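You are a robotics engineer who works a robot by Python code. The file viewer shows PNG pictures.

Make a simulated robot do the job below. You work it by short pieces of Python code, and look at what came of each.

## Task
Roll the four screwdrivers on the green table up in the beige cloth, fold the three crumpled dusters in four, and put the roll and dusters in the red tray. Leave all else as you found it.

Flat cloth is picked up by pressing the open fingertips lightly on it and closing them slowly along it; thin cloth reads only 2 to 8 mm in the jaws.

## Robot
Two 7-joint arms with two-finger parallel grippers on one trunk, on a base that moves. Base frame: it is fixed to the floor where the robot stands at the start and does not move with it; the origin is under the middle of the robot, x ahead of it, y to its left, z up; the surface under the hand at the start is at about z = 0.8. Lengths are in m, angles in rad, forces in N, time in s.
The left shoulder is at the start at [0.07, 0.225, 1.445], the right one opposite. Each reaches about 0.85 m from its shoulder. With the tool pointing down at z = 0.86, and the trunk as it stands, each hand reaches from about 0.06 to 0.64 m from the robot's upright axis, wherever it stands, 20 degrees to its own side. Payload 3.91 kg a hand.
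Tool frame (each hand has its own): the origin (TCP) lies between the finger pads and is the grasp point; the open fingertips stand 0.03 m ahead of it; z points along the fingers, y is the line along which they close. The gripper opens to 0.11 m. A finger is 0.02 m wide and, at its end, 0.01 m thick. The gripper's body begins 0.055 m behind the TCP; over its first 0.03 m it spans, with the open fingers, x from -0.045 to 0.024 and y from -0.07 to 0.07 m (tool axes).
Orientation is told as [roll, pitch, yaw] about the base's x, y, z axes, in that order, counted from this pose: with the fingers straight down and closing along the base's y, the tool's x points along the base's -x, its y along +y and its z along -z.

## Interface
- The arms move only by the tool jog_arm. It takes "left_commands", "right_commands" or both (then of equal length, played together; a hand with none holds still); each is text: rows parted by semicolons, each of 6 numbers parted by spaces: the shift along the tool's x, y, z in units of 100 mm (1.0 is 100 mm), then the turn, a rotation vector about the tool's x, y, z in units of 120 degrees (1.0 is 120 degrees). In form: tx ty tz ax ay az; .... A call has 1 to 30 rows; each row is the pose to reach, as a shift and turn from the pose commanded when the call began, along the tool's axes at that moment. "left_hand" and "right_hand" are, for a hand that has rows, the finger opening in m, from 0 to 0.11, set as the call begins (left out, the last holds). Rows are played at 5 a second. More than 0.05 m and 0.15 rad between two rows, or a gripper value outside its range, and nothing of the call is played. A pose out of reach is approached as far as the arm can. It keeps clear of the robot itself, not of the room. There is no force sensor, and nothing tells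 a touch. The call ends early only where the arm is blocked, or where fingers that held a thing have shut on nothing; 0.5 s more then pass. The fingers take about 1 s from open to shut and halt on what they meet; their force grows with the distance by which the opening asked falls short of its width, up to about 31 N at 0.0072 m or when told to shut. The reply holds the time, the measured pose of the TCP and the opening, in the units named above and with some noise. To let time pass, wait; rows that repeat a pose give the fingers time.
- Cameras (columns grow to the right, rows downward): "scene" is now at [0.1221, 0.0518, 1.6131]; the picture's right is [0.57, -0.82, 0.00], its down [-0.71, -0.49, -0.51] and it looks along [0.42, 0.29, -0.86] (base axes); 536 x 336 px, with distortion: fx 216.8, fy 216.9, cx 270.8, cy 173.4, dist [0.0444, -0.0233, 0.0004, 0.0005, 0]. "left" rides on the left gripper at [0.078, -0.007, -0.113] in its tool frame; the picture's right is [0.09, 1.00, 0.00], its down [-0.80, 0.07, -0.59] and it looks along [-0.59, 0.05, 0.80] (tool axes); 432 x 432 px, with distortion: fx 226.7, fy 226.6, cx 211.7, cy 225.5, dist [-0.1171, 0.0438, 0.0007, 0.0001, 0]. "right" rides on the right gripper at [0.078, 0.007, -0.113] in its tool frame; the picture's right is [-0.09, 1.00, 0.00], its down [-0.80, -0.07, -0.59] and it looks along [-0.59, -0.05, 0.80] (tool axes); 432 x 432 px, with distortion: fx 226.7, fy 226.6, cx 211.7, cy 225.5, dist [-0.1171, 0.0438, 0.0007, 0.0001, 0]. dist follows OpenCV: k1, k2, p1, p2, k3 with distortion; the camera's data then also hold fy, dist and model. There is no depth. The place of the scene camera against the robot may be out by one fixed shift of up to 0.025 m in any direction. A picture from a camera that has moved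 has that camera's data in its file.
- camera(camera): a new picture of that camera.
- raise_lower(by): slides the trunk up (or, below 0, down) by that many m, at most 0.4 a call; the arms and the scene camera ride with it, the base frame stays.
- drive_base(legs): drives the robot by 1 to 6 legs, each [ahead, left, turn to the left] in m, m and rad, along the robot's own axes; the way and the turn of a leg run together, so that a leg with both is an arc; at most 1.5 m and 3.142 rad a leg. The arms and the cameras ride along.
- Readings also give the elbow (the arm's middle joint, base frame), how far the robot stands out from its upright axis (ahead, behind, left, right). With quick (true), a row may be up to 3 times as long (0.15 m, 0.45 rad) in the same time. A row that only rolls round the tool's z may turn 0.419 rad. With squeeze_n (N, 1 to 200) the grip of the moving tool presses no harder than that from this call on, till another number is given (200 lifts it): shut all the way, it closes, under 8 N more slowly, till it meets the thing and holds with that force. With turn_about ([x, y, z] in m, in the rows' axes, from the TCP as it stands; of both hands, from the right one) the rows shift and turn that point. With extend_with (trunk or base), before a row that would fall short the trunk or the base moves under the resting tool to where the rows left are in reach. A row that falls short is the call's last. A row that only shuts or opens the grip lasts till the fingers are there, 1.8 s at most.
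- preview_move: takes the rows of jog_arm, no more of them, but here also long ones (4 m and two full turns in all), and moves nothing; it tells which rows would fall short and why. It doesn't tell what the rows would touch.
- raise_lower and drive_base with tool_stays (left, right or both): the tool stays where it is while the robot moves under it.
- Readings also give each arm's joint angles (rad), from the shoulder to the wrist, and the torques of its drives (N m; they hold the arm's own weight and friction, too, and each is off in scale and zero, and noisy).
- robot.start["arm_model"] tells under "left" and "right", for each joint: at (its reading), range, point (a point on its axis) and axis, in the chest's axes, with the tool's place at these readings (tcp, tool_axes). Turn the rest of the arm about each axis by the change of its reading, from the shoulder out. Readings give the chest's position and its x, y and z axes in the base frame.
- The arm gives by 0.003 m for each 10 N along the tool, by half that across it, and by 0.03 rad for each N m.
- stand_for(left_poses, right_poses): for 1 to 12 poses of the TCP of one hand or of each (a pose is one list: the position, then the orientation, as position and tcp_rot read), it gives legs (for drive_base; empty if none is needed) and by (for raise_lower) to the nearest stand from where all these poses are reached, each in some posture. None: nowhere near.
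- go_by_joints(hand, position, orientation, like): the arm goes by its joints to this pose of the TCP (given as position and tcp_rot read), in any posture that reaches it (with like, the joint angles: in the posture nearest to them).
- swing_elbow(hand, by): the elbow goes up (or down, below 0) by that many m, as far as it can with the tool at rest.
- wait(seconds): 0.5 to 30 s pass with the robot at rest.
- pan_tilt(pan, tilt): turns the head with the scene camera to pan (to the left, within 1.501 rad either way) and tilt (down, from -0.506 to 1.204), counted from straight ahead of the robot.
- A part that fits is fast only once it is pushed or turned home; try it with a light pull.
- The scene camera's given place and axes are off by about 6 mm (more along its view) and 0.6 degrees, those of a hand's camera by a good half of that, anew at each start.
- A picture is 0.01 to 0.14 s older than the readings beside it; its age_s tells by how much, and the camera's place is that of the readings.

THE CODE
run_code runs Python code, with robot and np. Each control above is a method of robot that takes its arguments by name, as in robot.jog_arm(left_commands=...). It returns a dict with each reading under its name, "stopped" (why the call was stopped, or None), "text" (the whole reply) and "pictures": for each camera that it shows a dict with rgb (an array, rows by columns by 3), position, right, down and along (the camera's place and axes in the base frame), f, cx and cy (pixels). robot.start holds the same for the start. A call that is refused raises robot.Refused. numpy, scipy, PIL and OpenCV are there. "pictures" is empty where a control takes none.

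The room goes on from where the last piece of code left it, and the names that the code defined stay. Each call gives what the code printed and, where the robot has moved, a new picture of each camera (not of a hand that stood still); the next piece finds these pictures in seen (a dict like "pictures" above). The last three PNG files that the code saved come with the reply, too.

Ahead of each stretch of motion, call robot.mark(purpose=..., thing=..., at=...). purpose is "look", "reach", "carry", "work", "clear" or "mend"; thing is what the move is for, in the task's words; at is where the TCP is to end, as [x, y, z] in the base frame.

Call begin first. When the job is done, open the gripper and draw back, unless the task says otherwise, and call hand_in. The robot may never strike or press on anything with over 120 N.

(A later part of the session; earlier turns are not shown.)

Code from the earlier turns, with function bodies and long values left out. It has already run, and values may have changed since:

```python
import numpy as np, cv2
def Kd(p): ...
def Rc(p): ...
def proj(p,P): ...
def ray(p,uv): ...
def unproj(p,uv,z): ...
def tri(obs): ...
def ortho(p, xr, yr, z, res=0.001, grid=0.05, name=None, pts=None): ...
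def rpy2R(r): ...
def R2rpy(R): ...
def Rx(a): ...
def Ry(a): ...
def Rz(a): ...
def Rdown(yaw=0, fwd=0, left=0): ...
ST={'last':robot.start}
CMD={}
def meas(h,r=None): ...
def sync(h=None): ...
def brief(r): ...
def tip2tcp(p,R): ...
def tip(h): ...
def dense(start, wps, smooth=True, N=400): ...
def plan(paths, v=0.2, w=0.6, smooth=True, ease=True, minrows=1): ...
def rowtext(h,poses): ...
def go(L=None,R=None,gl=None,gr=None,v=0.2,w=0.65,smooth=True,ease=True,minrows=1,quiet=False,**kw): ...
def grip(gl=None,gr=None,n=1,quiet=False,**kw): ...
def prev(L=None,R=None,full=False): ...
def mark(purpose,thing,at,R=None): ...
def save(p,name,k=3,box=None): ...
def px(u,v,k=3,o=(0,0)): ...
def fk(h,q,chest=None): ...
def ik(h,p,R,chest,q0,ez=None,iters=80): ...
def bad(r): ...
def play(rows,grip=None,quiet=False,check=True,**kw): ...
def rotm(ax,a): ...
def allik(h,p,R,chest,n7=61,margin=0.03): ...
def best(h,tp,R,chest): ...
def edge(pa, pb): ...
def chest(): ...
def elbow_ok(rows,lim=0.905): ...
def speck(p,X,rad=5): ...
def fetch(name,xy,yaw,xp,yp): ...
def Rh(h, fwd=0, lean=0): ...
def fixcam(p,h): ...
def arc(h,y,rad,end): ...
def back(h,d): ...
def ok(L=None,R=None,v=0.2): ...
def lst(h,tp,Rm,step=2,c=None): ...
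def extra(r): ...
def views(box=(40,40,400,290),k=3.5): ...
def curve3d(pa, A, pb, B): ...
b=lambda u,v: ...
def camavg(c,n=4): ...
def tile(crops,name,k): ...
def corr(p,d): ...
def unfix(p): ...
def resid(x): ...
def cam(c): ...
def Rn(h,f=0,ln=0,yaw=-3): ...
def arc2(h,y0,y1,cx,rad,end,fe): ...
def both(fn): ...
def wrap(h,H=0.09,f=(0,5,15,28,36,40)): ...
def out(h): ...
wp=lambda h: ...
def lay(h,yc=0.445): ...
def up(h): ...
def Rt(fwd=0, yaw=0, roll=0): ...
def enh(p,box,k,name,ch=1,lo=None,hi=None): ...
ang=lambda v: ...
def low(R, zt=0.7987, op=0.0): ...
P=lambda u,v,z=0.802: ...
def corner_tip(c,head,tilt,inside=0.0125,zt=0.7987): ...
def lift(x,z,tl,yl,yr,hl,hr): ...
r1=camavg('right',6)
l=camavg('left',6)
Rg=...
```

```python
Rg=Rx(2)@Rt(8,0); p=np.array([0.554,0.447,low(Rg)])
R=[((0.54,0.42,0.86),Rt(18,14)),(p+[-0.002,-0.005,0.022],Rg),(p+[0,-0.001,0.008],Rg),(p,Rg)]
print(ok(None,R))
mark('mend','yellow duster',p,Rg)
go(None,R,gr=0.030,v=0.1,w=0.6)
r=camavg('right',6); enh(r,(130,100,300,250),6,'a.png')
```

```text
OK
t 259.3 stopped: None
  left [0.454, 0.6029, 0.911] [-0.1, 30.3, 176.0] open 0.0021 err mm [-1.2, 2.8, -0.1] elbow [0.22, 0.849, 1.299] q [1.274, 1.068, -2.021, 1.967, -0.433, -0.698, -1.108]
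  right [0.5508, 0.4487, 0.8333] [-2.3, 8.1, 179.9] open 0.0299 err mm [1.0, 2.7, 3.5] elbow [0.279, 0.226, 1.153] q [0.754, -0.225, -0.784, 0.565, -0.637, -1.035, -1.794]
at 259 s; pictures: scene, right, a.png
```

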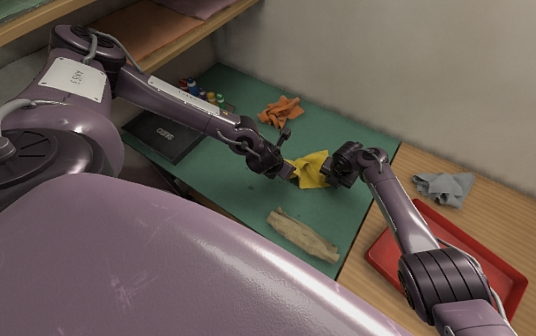

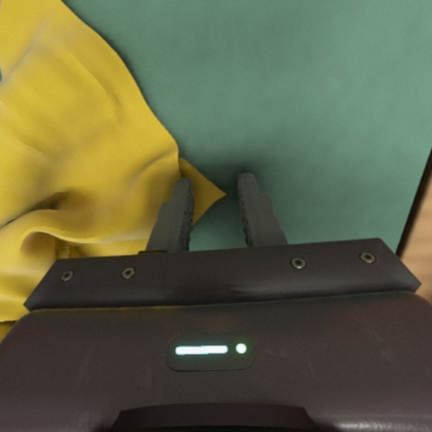

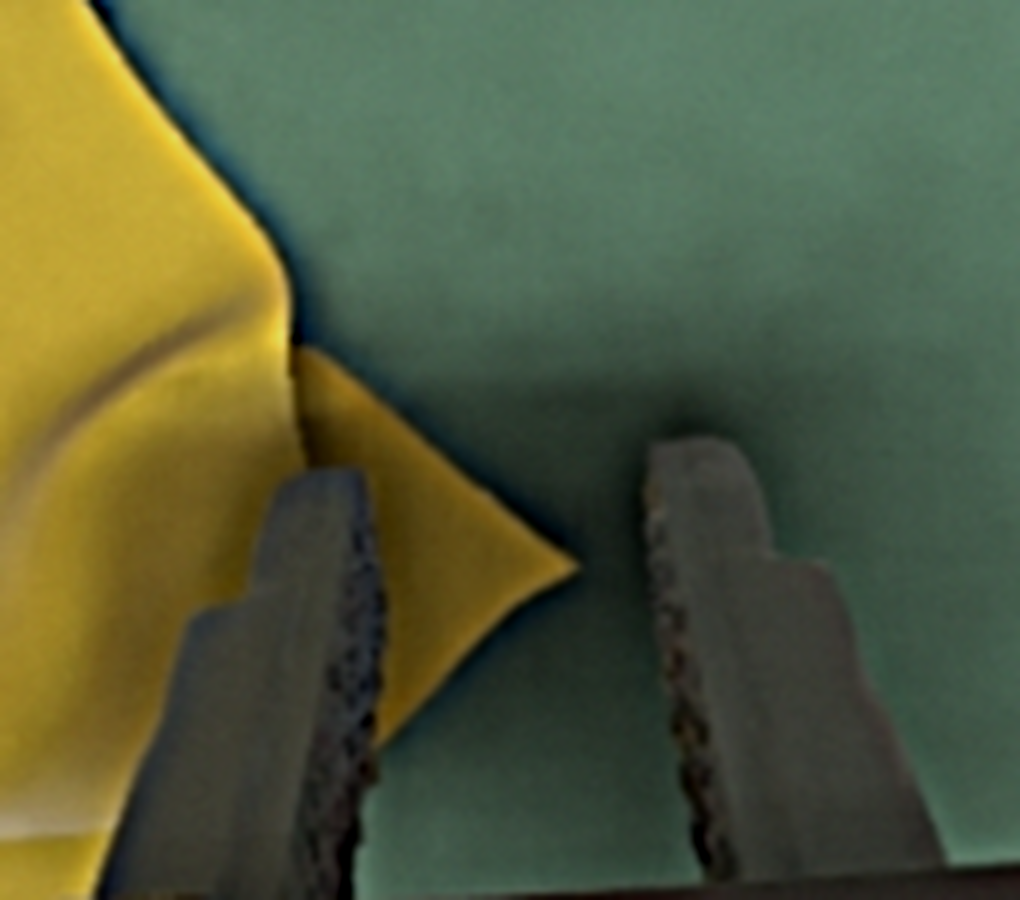

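```python
for h in CMD: CMD[h]=(CMD[h][0]+[0,0.003,0],CMD[h][1])
mark('work','yellow duster',tip('right'),CMD['right'][1])
r=grip(None,0.0,squeeze_n=7)
r=grip(None,0.0,squeeze_n=16)
r=camavg('right',6); enh(r,(130,100,300,250),6,'a.png')
```

```text
t 261.8 stopped: None
  left [0.4545, 0.6035, 0.9106] [0.0, 30.3, 176.0] open 0.0021 err mm [-0.7, 0.4, -0.5] elbow [0.22, 0.849, 1.299] q [1.274, 1.066, -2.021, 1.967, -0.435, -0.698, -1.107]
  right [0.5516, 0.4522, 0.8332] [-2.3, 8.1, 179.8] open 0.0016 err mm [1.8, 3.2, 3.4] elbow [0.28, 0.228, 1.155] q [0.761, -0.234, -0.785, 0.55, -0.63, -1.03, -1.796]
t 262.1 stopped: None
  left [0.4545, 0.6035, 0.9106] [0.0, 30.2, 176.0] open 0.0021 err mm [-0.7, 0.4, -0.5] elbow [0.22, 0.849, 1.299] q [1.274, 1.066, -2.021, 1.967, -0.435, -0.698, -1.107]
  right [0.5516, 0.4521, 0.8332] [-2.3, 8.1, 179.8] open 0.0016 err mm [1.8, 3.1, 3.4] elbow [0.28, 0.228, 1.155] q [0.761, -0.234, -0.785, 0.55, -0.63, -1.03, -1.796]
at 262 s; pictures: scene, right, a.png
```

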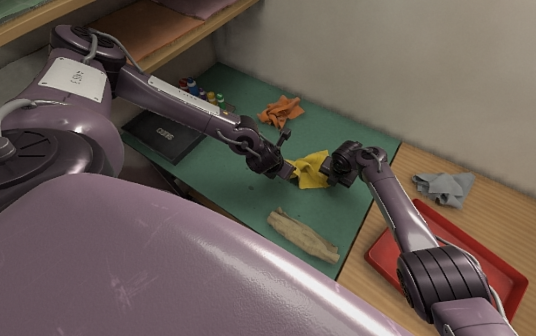

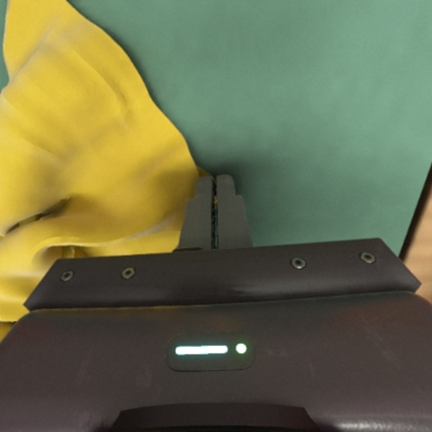

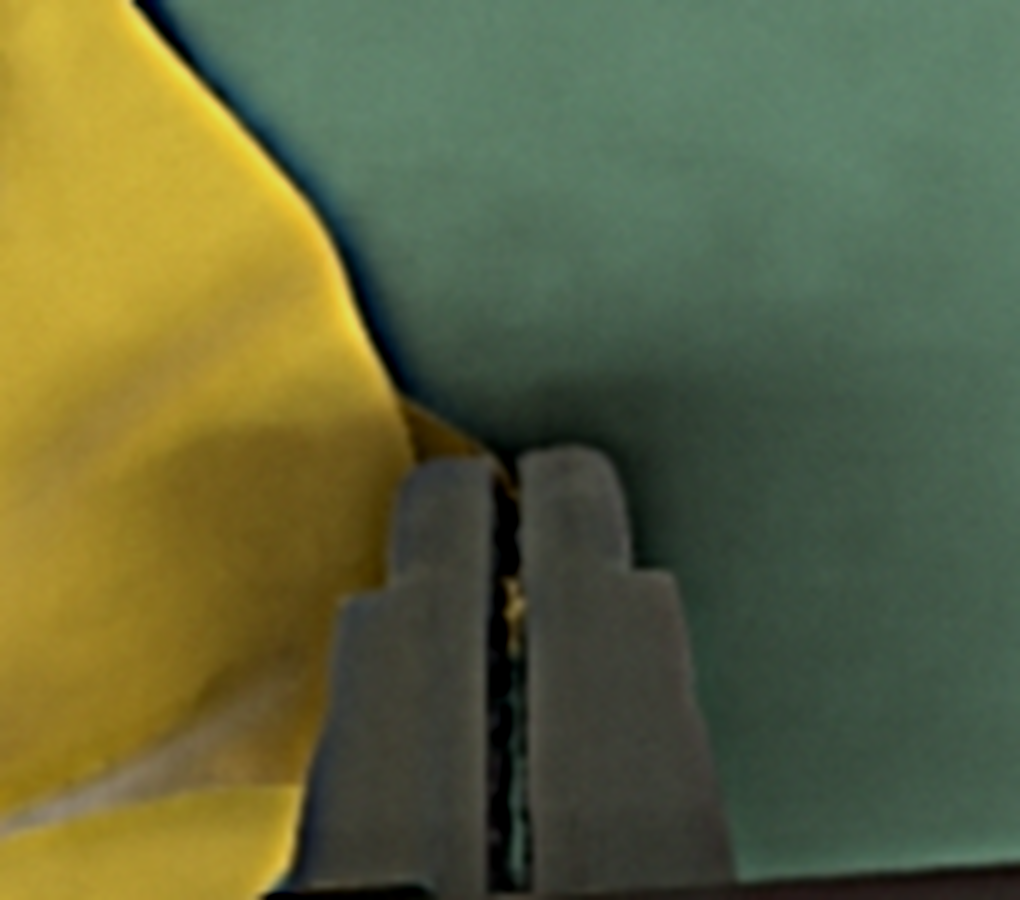

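```python
L=[((0.473,0.602,0.889),Rt(30,-4)),((0.50,0.60,0.90),Rt(33,-6))]
R=[((0.552,0.447,0.825),Rt(10,0)),((0.52,0.372,0.895),Rt(25,8,-20))]
print(ok(L,R))
mark('work','yellow duster',R[-1][0],R[-1][1])
go(L,R,v=0.12)
s=camavg('scene'); save(s,'a.png',5,(220,90,420,260))
for cz in [1.354,1.44]:
    c=np.r_[chest()[:2],cz]
    print(cz,[best(h,np.array([x,y,z]),Rt(tl,hd,ro),c) for h,y,hd,ro in [('left',0.60,-10,0),('right',0.35,15,-45)] for x,z,tl in [(0.45,1.11,75),(0.52,1.11,70),(0.56,1.11,55),(0.56,0.94,45),(0.41,0.82,45)]])
```

```text
OK
t 264.9 stopped: None
  left [0.4835, 0.6001, 0.9246] [0.3, 33.1, 174.0] open 0.0021 err mm [-0.3, -1.6, -0.6] elbow [0.224, 0.848, 1.302] q [1.295, 1.059, -1.998, 1.932, -0.405, -0.658, -1.168]
  right [0.5071, 0.3685, 0.9227] [-8.8, 23.2, 166.6] open 0.0016 err mm [-0.3, -1.7, 0.5] elbow [0.2, 0.092, 1.088] q [0.405, 0.223, -0.778, 1.571, -0.695, -1.286, -1.449]
1.354 ['m0.04 z1.30', 'm0.19 z1.34', 'm0.35 z1.06', 'm0.66 z1.12', 'm0.65 z1.21', 'm0.22 z1.32', 'm0.35 z1.22', 'm0.48 z1.29', 'm0.78 z1.19', 'm0.80 z1.10']
1.44 ['m0.30 z1.34', 'm0.40 z1.37', 'm0.45 z1.16', 'm0.89 z1.24', 'm0.92 z1.24', 'm0.43 z1.18', 'm0.55 z1.23', 'm0.58 z1.37', 'm0.90 z1.25', 'm0.83 z1.18']
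at 265 s; pictures: scene, right, left, a.png
```

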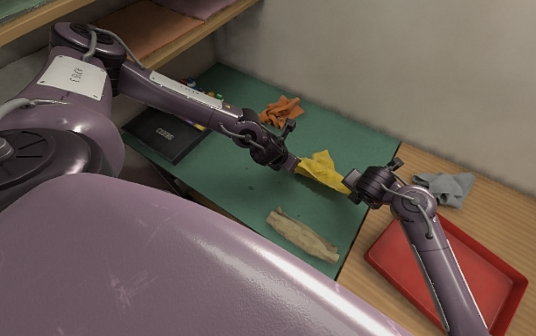

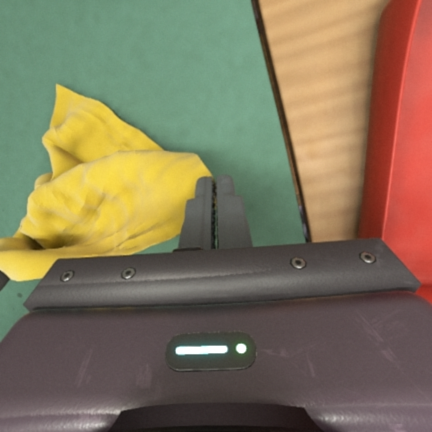

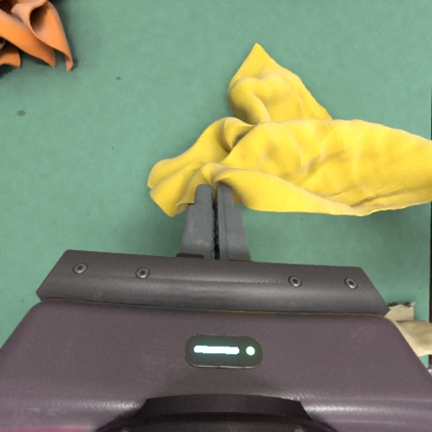

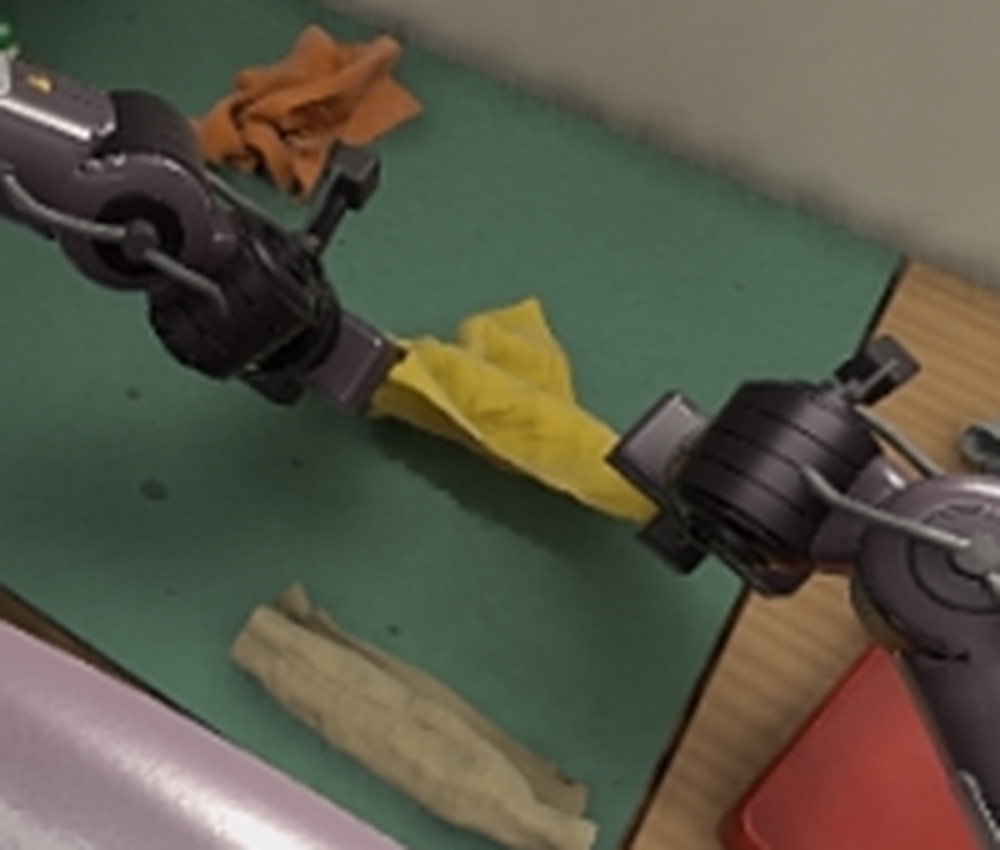

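```python
L=[((0.505,0.60,0.96),Rt(45,-8)),((0.49,0.60,1.025),Rt(60,-10))]
R=[((0.515,0.365,0.96),Rt(42,10,-35)),((0.49,0.36,1.025),Rt(60,12,-50))]
rows=plan({'left':L},0.2); print(ok(L,R),np.round([elbow_ok([q]) for q in rows['left']],3))
mark('work','yellow duster',np.array(L[-1][0])+[0,0,0.085],L[-1][1])
go(L,R,v=0.18)
r=robot.raise_lower(by=0.085); ST['last']=r; sync(); brief(r)
s=camavg('scene'); save(s,'a.png',5,(220,90,420,260)); l=camavg('left'); r=camavg('right'); save(l,'b.png',2); save(r,'c.png',2)
```

```text
OK [0.857 0.867 0.875 0.879 0.883 0.884]
t 267.9 stopped: None
  left [0.4643, 0.6038, 1.0398] [-0.3, 59.9, 169.9] open 0.0021 err mm [-0.1, -0.7, -0.2] elbow [0.137, 0.886, 1.32] q [1.234, 1.375, -2.126, 2.264, 0.478, -0.684, -1.923]
  right [0.4644, 0.3539, 1.041] [-52.8, 34.0, 124.7] open 0.0016 err mm [-0.2, -0.7, 1.0] elbow [0.299, -0.008, 1.231] q [1.108, 0.592, -2.028, 2.082, 0.843, -1.236, -1.274]
t 269.5 stopped: None
  left [0.4648, 0.6036, 1.1246] [-0.3, 59.9, 169.9] open 0.0021 err mm [0.0, 0.0, 0.0] elbow [0.138, 0.886, 1.406] q [1.269, 1.374, -2.161, 2.265, 0.478, -0.686, -1.916]
  right [0.465, 0.3534, 1.1254] [-52.7, 33.9, 124.7] open 0.0016 err mm [0.0, 0.0, 0.0] elbow [0.297, -0.009, 1.315] q [1.103, 0.597, -2.021, 2.084, 0.841, -1.234, -1.278]
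at 270 s; pictures: scene, right, left, a.png, b.png, c.png
```

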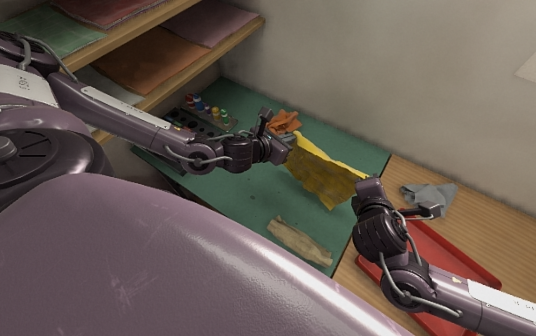

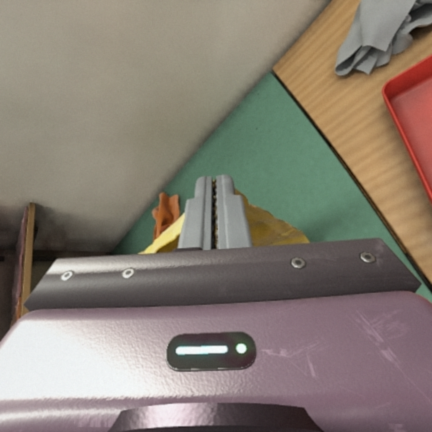

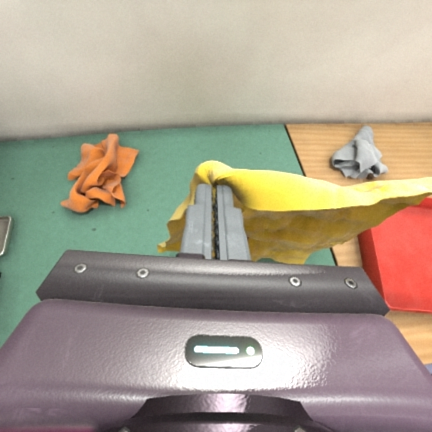

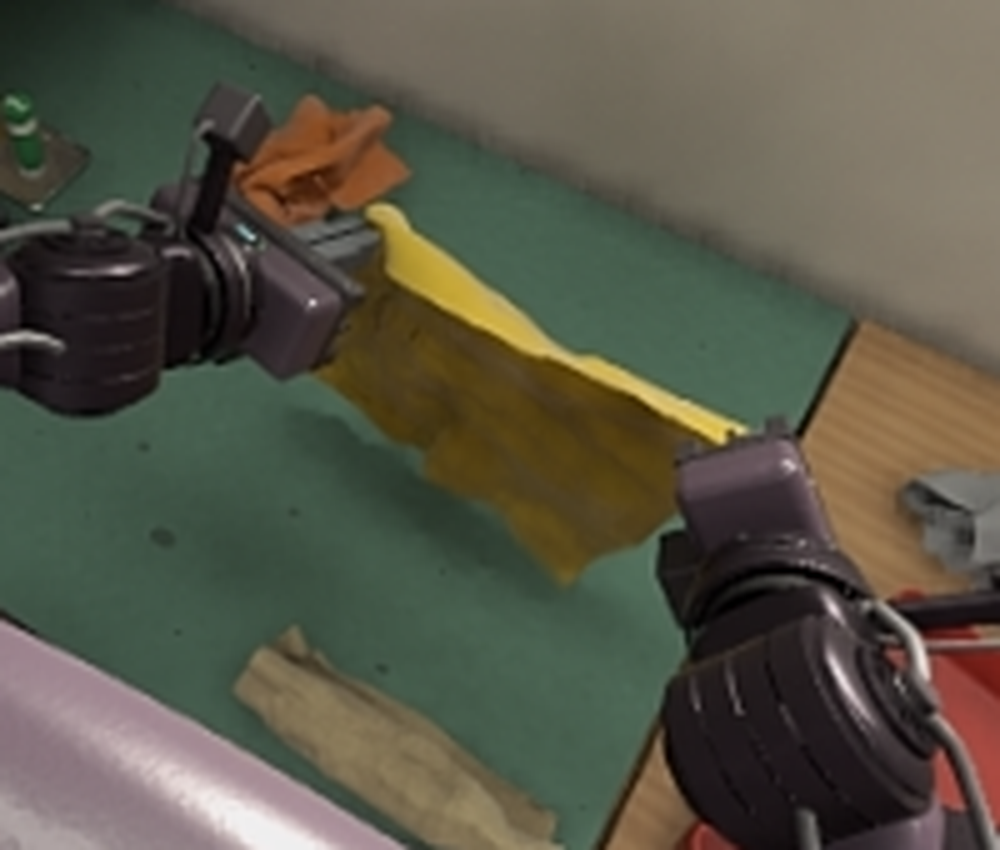

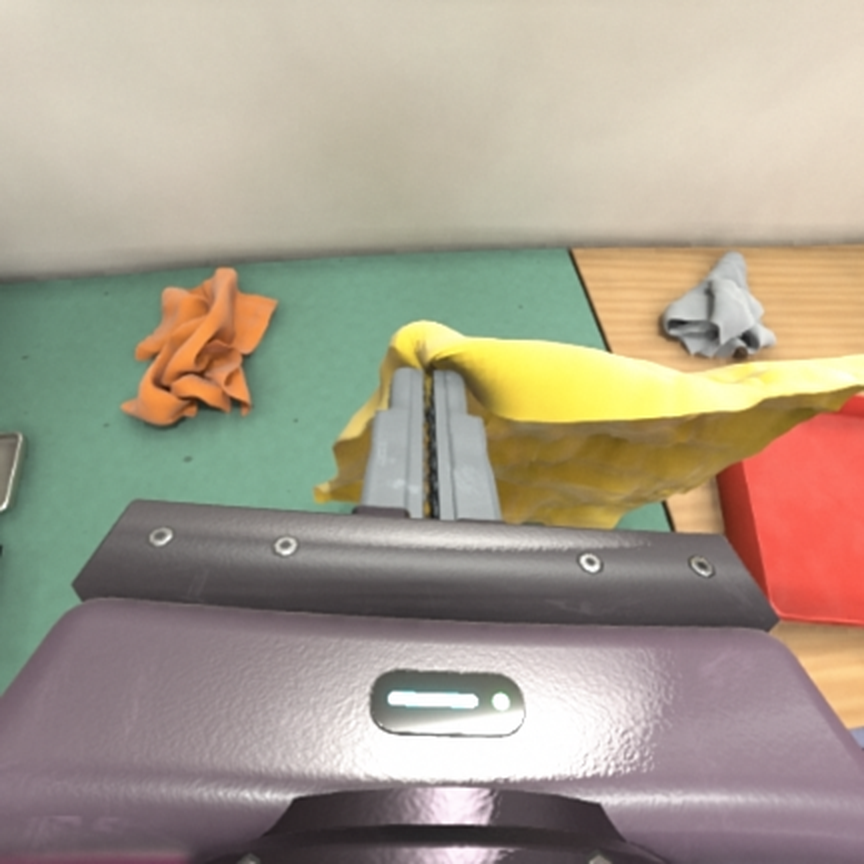

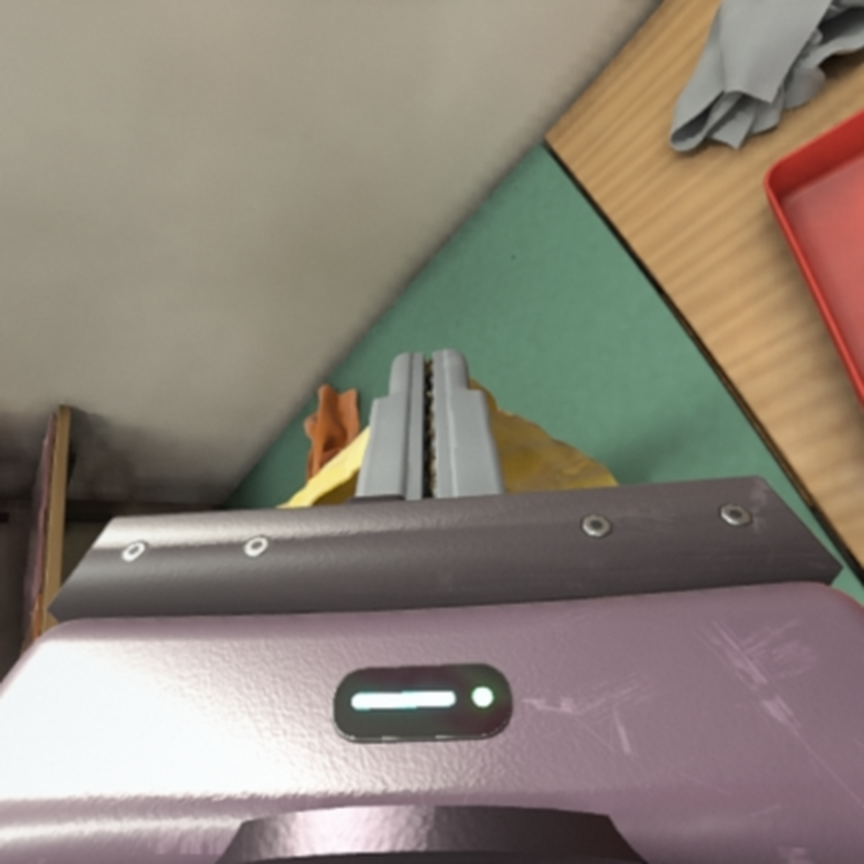

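```python
def onx(p,uv,x):
    v=ray(p,uv)[0]; return (p['position']+v*(x-p['position'][0])/v[0]).round(3)
s=camavg('scene',8); save(s,'a.png',8,(260,115,385,225))
for x in [0.47,0.485,0.50,0.515]:
    print(x,'BR',onx(s,px(567,583,5,(220,90)),x),'mid',onx(s,px(425,460,5,(220,90)),x),'BL~',onx(s,px(312,372,5,(220,90)),x),'L cam BL',onx(l,px(316,495,2),x))
print(tri([(s,px(305,365,5,(220,90))),(l,px(316,495,2))]))
print(s['position'],l['position'],tip('left'),tip('right'))
```

```text
0.47 BR [0.47  0.406 0.917] mid [0.47  0.524 0.966] BL~ [0.47  0.615 0.994] L cam BL [0.47  0.645 1.07 ]
0.485 BR [0.485 0.405 0.887] mid [0.485 0.528 0.939] BL~ [0.485 0.624 0.967] L cam BL [0.485 0.65  1.026]
0.5 BR [0.5   0.405 0.857] mid [0.5   0.533 0.911] BL~ [0.5   0.632 0.941] L cam BL [0.5   0.656 0.982]
0.515 BR [0.515 0.404 0.827] mid [0.515 0.537 0.883] BL~ [0.515 0.641 0.914] L cam BL [0.515 0.661 0.937]
(array([0.54174516, 0.66723672, 0.86613362]), [np.float64(0.0037), np.float64(0.0037)])
[0.1233 0.4189 1.6069] [0.40913141 0.62248132 1.24984527] [0.49037023 0.59918932 1.10954313] [0.49039874 0.35863874 1.11031824]
at 273 s; pictures: a.png
```

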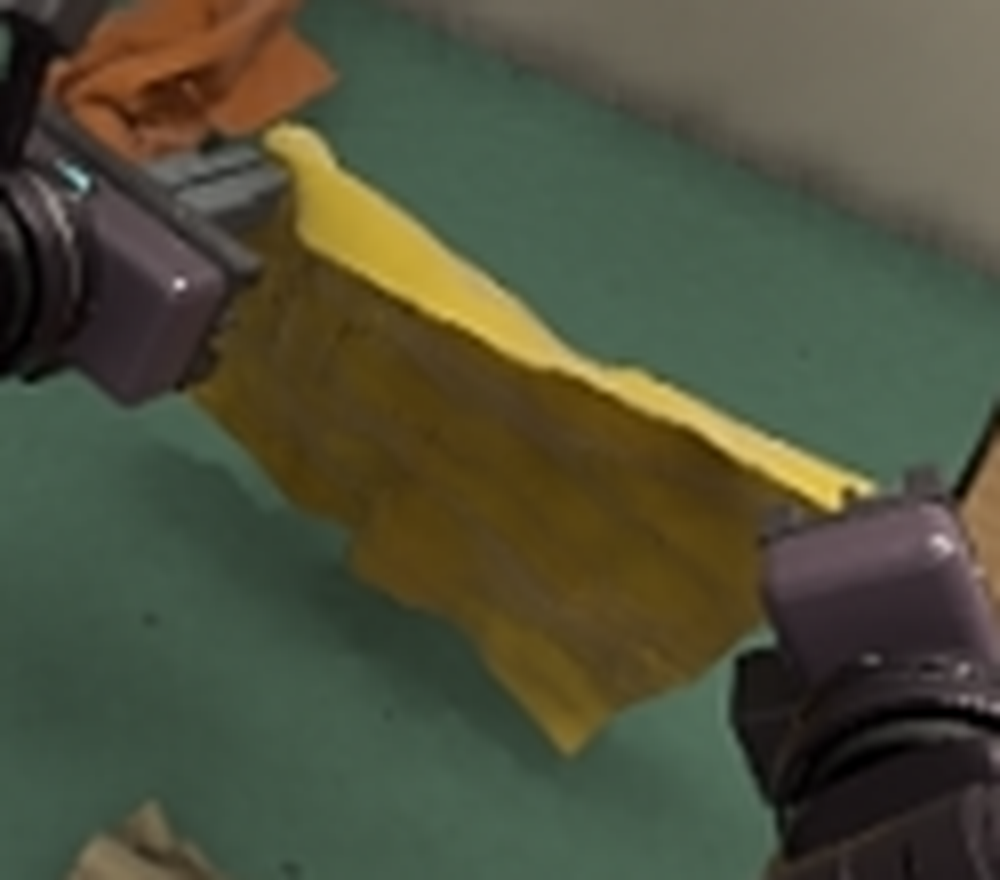

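```python
def drape(h,P,T,dzl=-0.03,yl=0.60,yr=0.362):
    out=[]
    for (x,z),tl in zip(P,T):
        if h=='left': out.append(((x,yl,z+dzl),Rt(tl,-12)))
        else: out.append(((x,yr,z),Rt(tl,14,-50)))
    return out
P=[(0.435,1.11),(0.41,1.085),(0.455,1.052),(0.525,1.0),(0.575,0.955)]; T=[66,68,62,52,45]
L,R=drape('left',P,T),drape('right',P,T)
rows=plan({'left':L,'right':R},0.12); print(ok(L,R),np.round([elbow_ok([q]) for q in rows['left']],3))
```

```text
OK [0.884 0.885 0.879 0.877 0.876 0.87  0.874 0.868 0.863 0.863 0.852 0.846
 0.838 0.828 0.821]
at 273 s; pictures: scene
```

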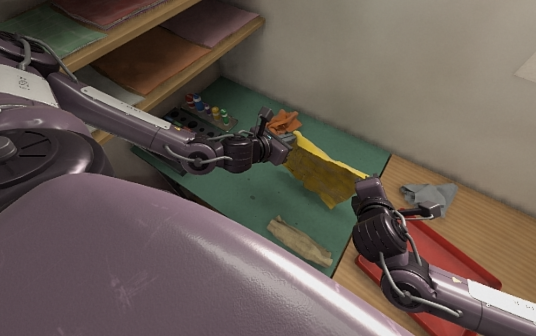

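```python
mark('work','yellow duster',L[-1][0],L[-1][1])
go(L,R,v=0.12)
s=camavg('scene',6); l=camavg('left'); r=camavg('right')
ortho(s,(0.3,0.7),(0.28,0.72),0.802,0.0005,0.02,'a.png'); save(l,'b.png',2); save(r,'c.png',2)
```

```text
t 278.5 stopped: None
  left [0.5542, 0.6031, 0.9469] [0.1, 45.1, 168.2] open 0.0021 err mm [-0.1, -1.3, 0.7] elbow [0.234, 0.82, 1.328] q [1.005, 0.909, -1.89, 1.557, 0.063, -0.482, -1.56]
  right [0.5549, 0.3576, 0.9768] [-37.8, 26.9, 134.9] open 0.0016 err mm [0.5, 0.7, 0.6] elbow [0.176, 0.064, 1.17] q [0.333, 0.328, -0.963, 1.503, 0.129, -0.834, -1.571]
at 279 s; pictures: scene, right, left, a.png, b.png, c.png
```

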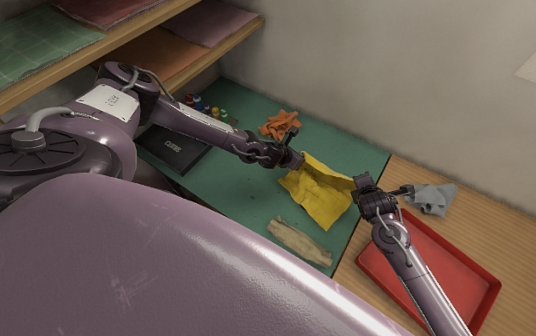

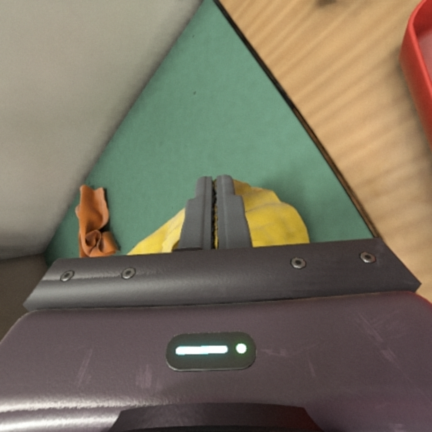

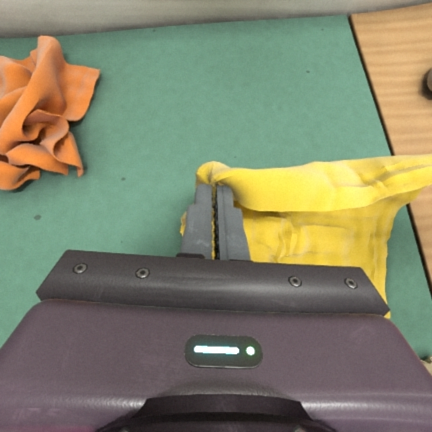

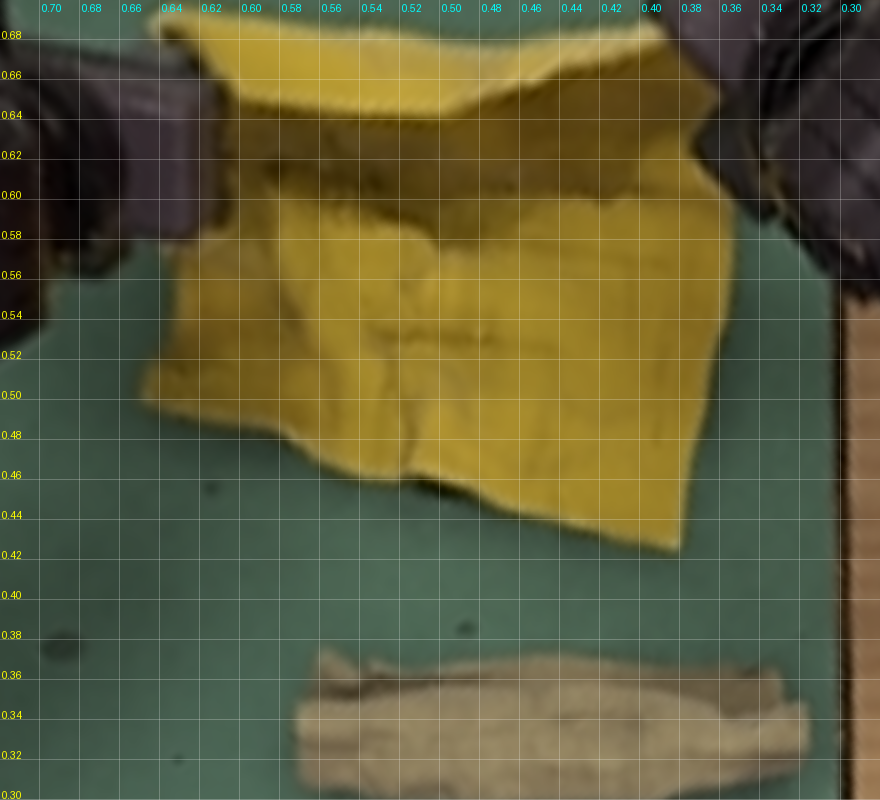

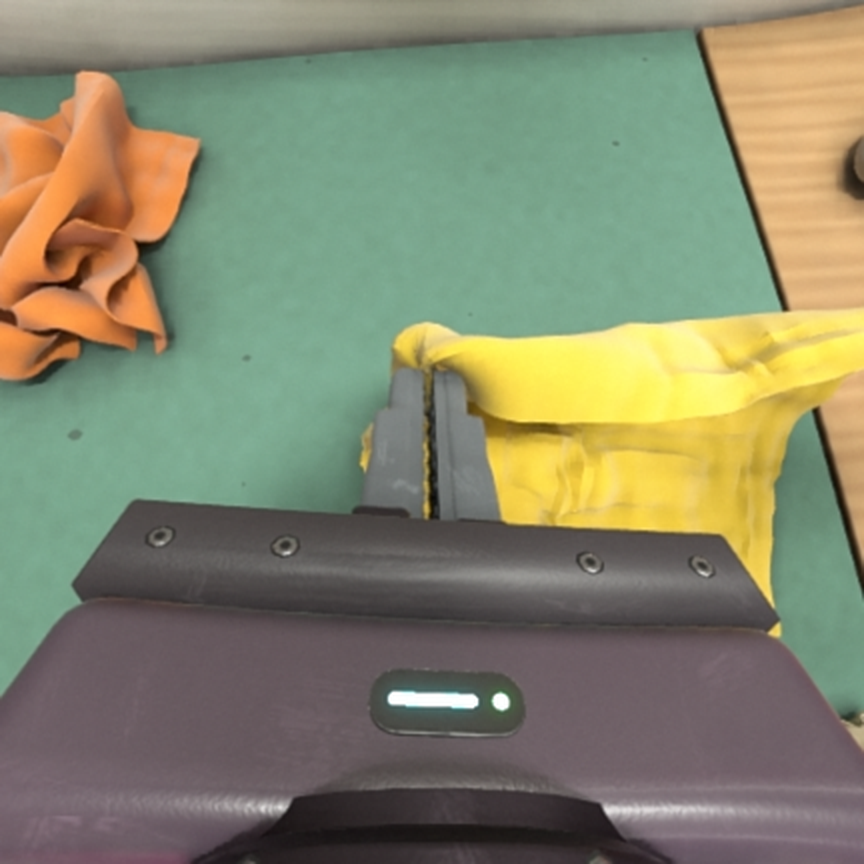

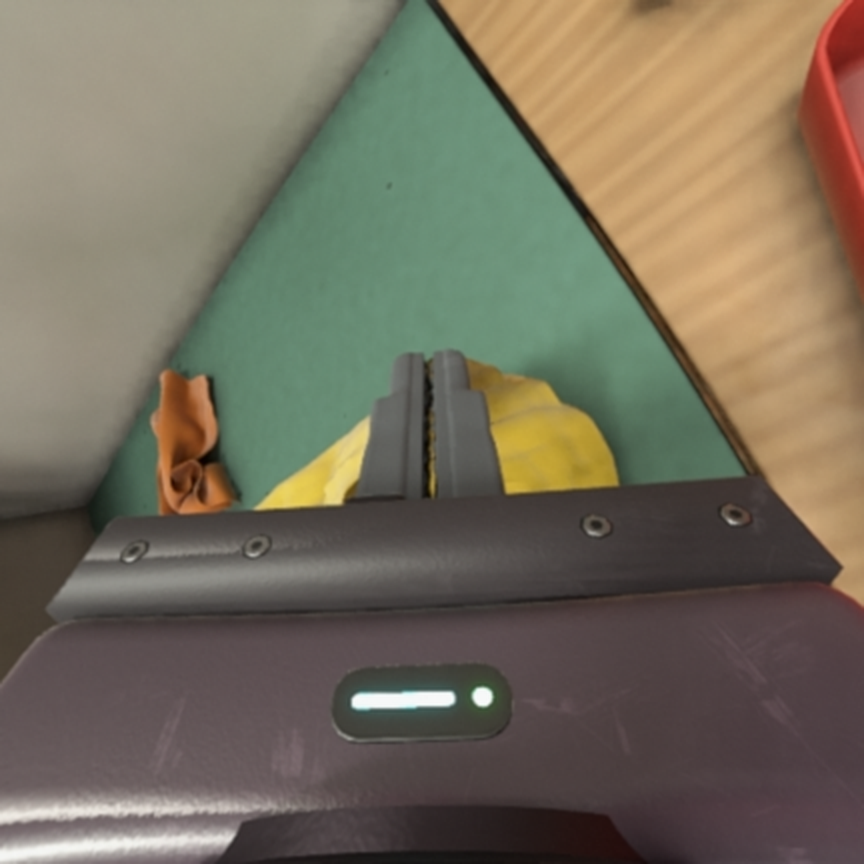

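```python
L=[((0.566,0.602,0.903),Rt(45,-16)),((0.552,0.603,0.868),Rt(44,-22)),((0.543,0.603,0.84),Rt(42,-26)),((0.541,0.603,0.822),Rt(42,-28))]
R=[((0.53,0.367,0.937),Rt(44,18,-60)),((0.472,0.376,0.888),Rt(42,24,-75)),((0.438,0.382,0.84),Rt(40,28,-88)),((0.432,0.383,0.820),Rt(40,30,-90))]
rows=plan({'left':L,'right':R},0.12); print(ok(L,R),np.round([elbow_ok([q]) for q in rows['left']],3))
mark('work','yellow duster',R[-1][0],R[-1][1])
go(L,R,v=0.11,w=0.5)
s=camavg('scene',6); l=camavg('left'); r=camavg('right')
ortho(s,(0.3,0.7),(0.28,0.72),0.802,0.0005,0.02,'a.png'); ortho(l,(0.3,0.7),(0.28,0.72),0.802,0.0005,0.02,'b.png'); save(r,'c.png',3,(60,40,360,280))
```

```text
OK [0.822 0.823 0.817 0.815 0.812 0.81  0.808 0.805 0.796 0.794]
t 281.8 stopped: None
  left [0.5242, 0.612, 0.8447] [0.3, 42.2, 152.2] open 0.0021 err mm [0.9, -0.4, 0.4] elbow [0.244, 0.785, 1.285] q [0.881, 0.747, -2.014, 1.18, 0.197, -0.101, -1.691]
  right [0.4162, 0.3736, 0.8432] [-40.1, 0.1, 120.3] open 0.0016 err mm [0.9, 0.2, 0.2] elbow [0.084, 0.076, 1.147] q [0.005, 0.283, -0.909, 1.382, 0.134, -0.515, -1.218]
at 282 s; pictures: scene, right, left, a.png, b.png, c.png
```

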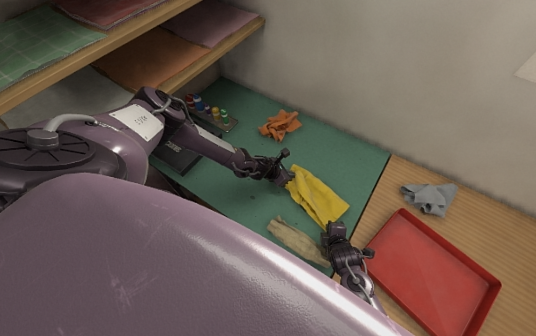

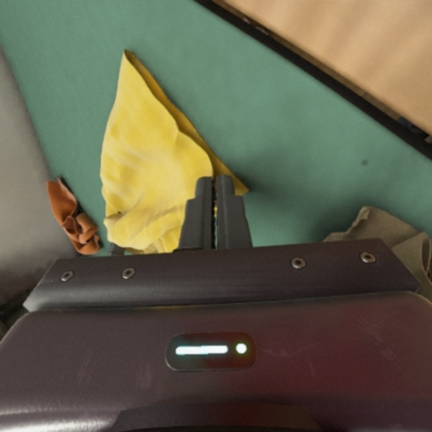

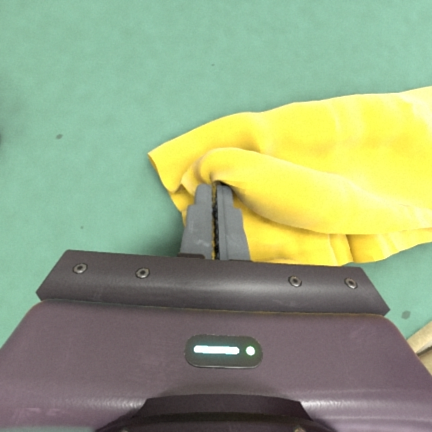

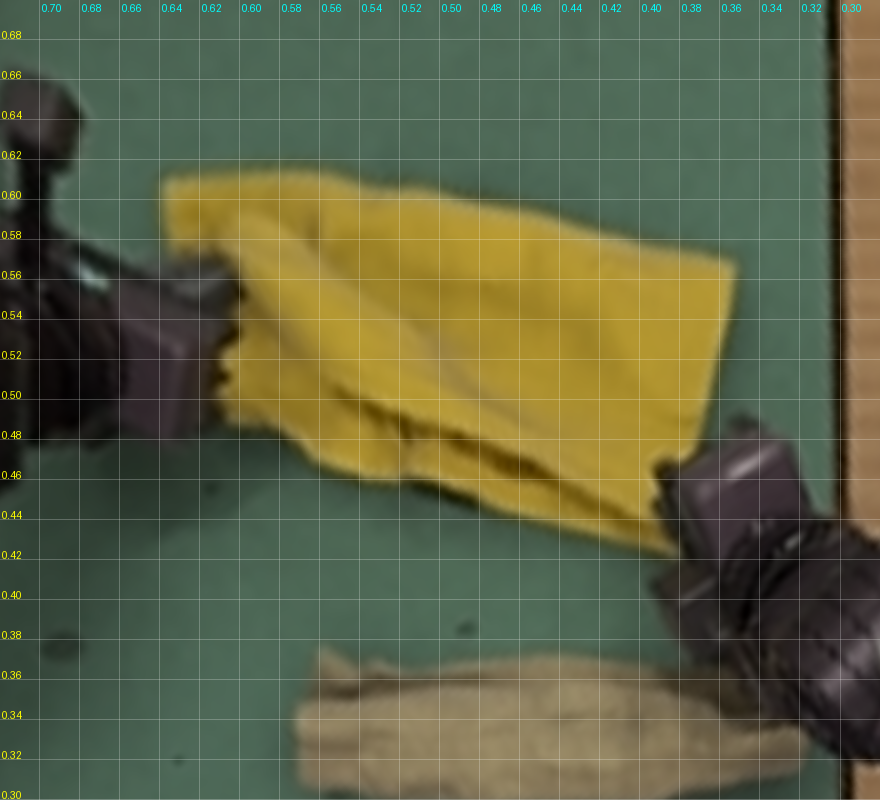

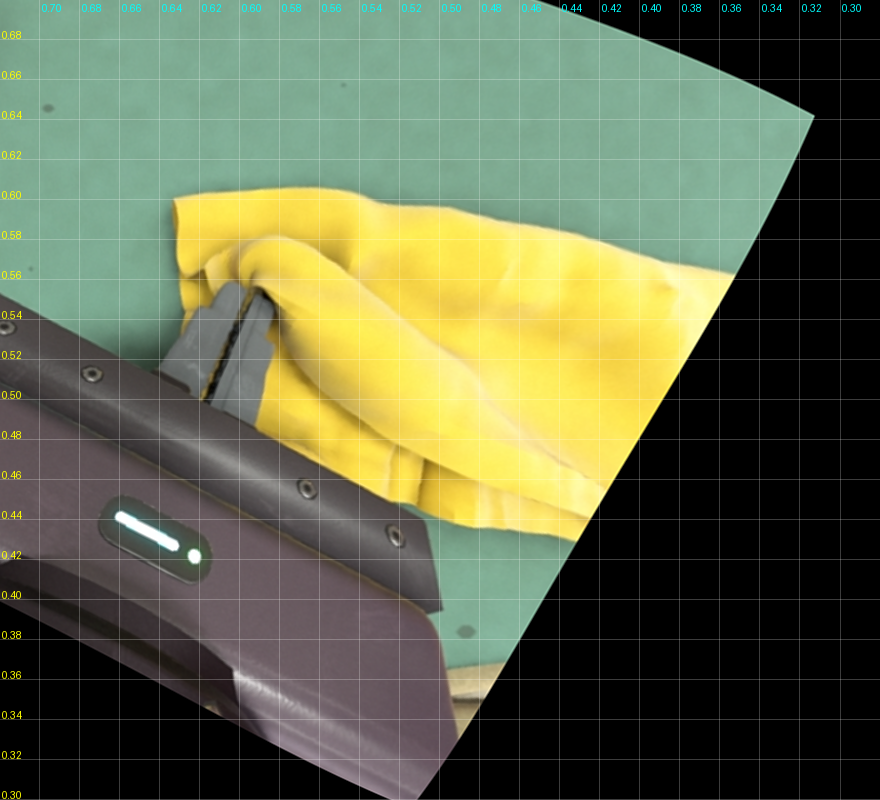

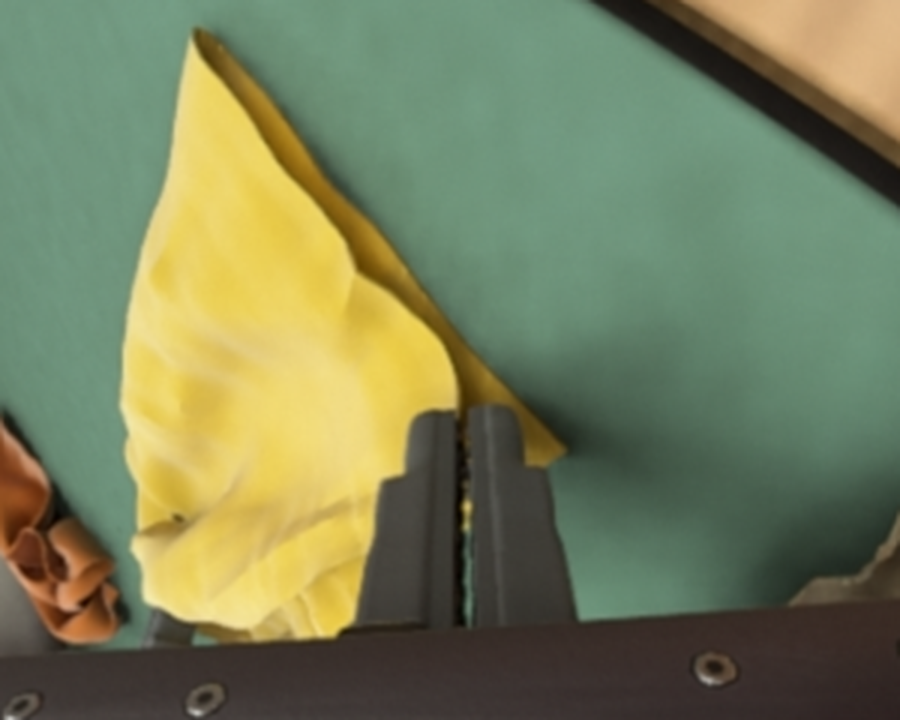

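```python
L=[((0.525,0.612,0.835),Rt(42,-28)),((0.505,0.62,0.885),Rt(30,-22))]
R=[((0.431,0.383,0.817),Rt(40,30,-90)),((0.429,0.382,0.8165),Rt(40,30,-90))]
mark('clear','yellow duster',L[-1][0],L[-1][1])
grip(0.032,None,quiet=True)
go(L,R,v=0.1)
l=camavg('left',6); l1=l; enh(l,(90,60,330,260),4.5,'a.png'); ortho(l,(0.42,0.64),(0.46,0.70),0.804,0.00025,0.02,'b.png')
```

```text
t 284.4 stopped: None
  left [0.4915, 0.6256, 0.9111] [0.0, 30.3, 158.0] open 0.032 err mm [0.4, -0.0, 0.1] elbow [0.23, 0.831, 1.344] q [1.075, 0.963, -1.974, 1.578, -0.194, -0.328, -1.574]
  right [0.4129, 0.3727, 0.8398] [-40.1, 0.1, 120.3] open 0.0016 err mm [0.6, 0.3, 0.3] elbow [0.083, 0.076, 1.147] q [0.0, 0.283, -0.913, 1.375, 0.14, -0.504, -1.218]
at 284 s; pictures: scene, right, left, a.png, b.png
```

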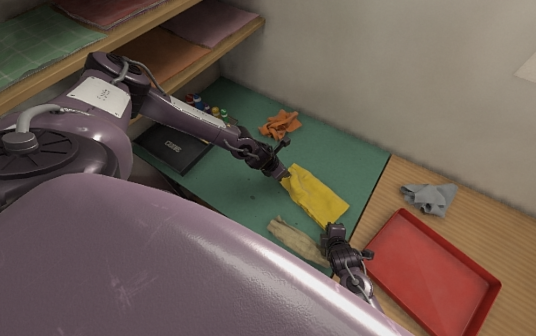

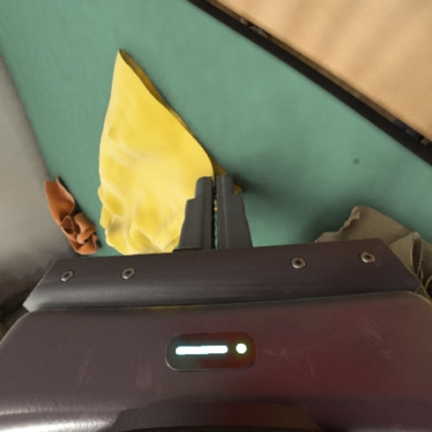

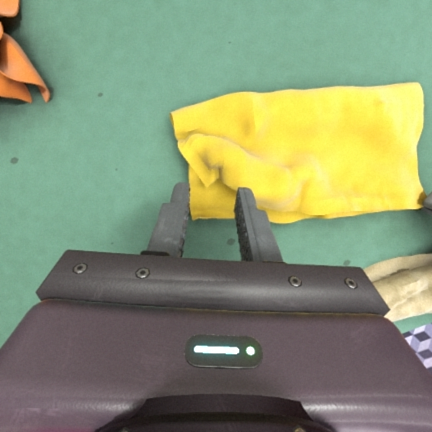

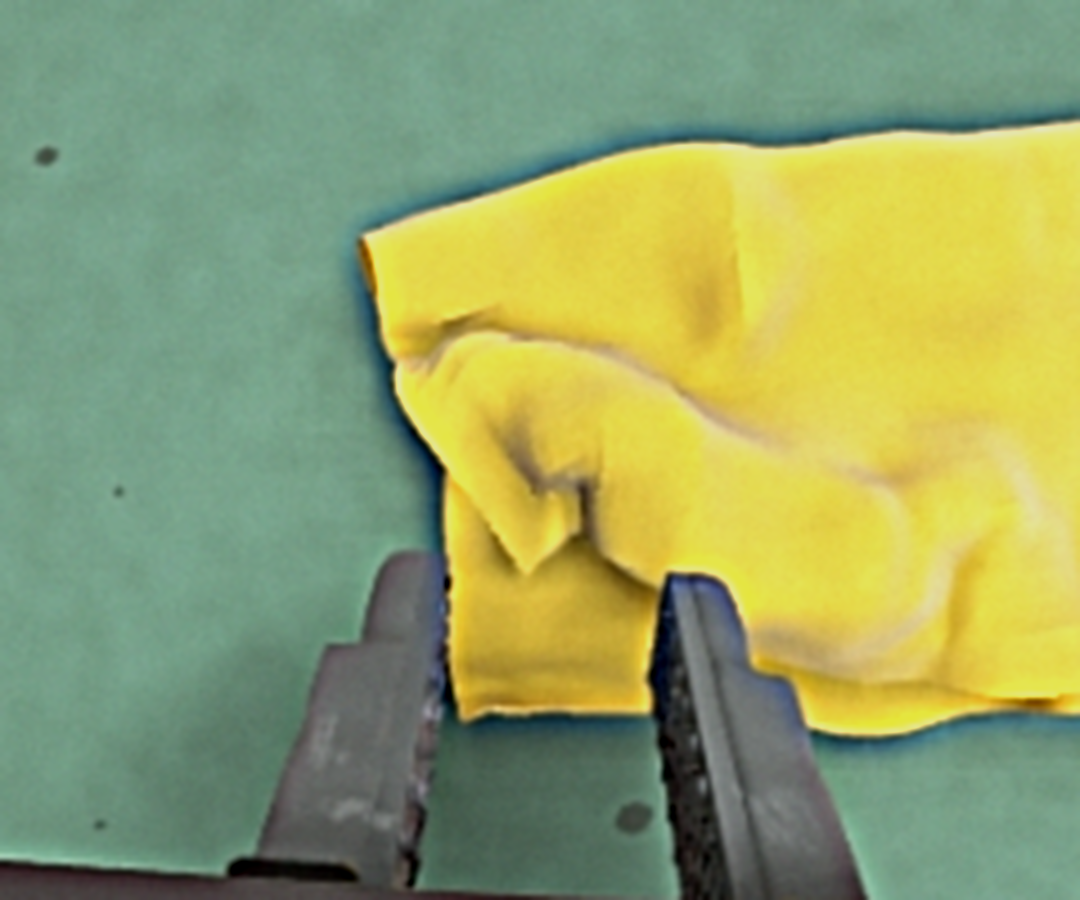

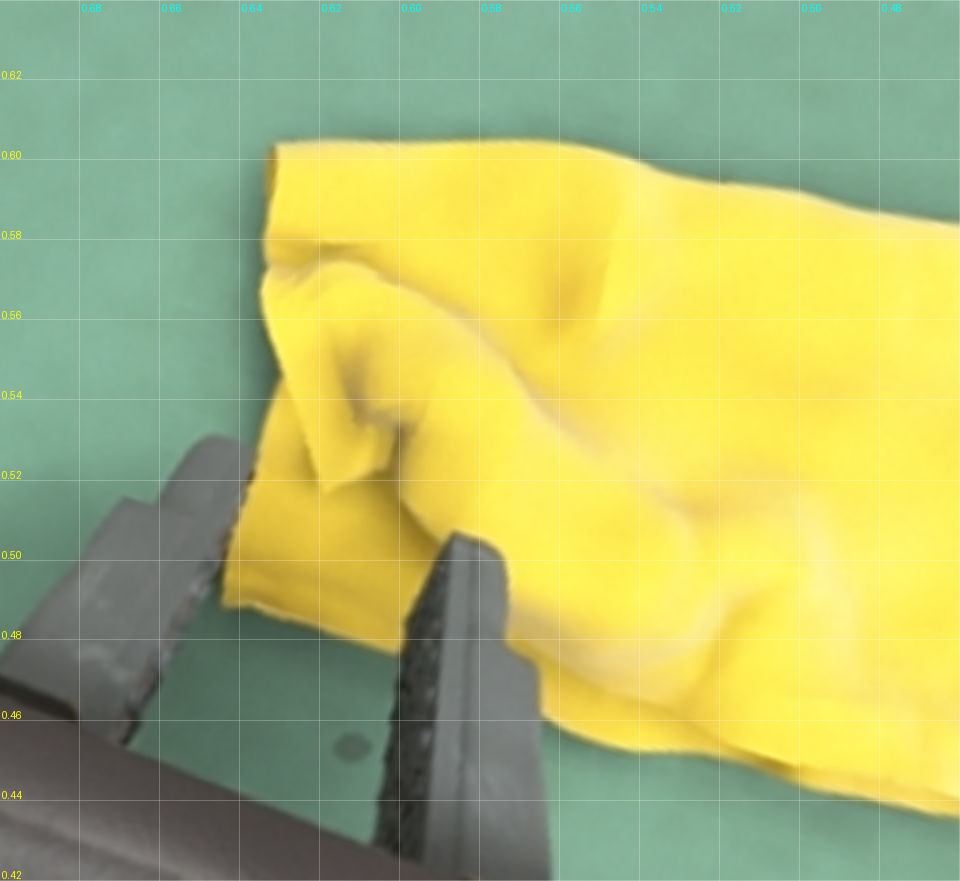

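```python
Rg=Rt(6,-25)
L=[((0.523,0.617,0.835),Rg)]
print(ok(L))
mark('mend','yellow duster',(0.527,0.614,0.803),Rg)
go(L,gl=0.028,v=0.1)
l=camavg('left',6); l2=l; enh(l,(130,90,330,260),5.5,'a.png'); ortho(l,(0.47,0.59),(0.55,0.67),0.804,0.00015,0.01,'b.png');ortho(l1,(0.47,0.59),(0.55,0.67),0.804,0.00015,0.01,'c.png'); print(l1['position'],l2['position'])
```

```text
OK
t 285.9 stopped: None
  left [0.5203, 0.6179, 0.8648] [0.2, 6.3, 154.8] open 0.0281 err mm [0.1, -0.4, -0.0] elbow [0.304, 0.738, 1.318] q [1.121, 0.559, -1.946, 1.054, -0.742, -0.063, -1.466]
  right [0.4127, 0.3726, 0.84] [-40.1, 0.1, 120.3] open 0.0016 err mm [0.4, 0.2, 0.5] elbow [0.083, 0.076, 1.147] q [0.0, 0.283, -0.915, 1.377, 0.143, -0.504, -1.22]
[0.50526242 0.62855879 1.04792094] [0.5838002  0.59713516 0.98487326]
at 286 s; pictures: scene, left, a.png, b.png, c.png
```

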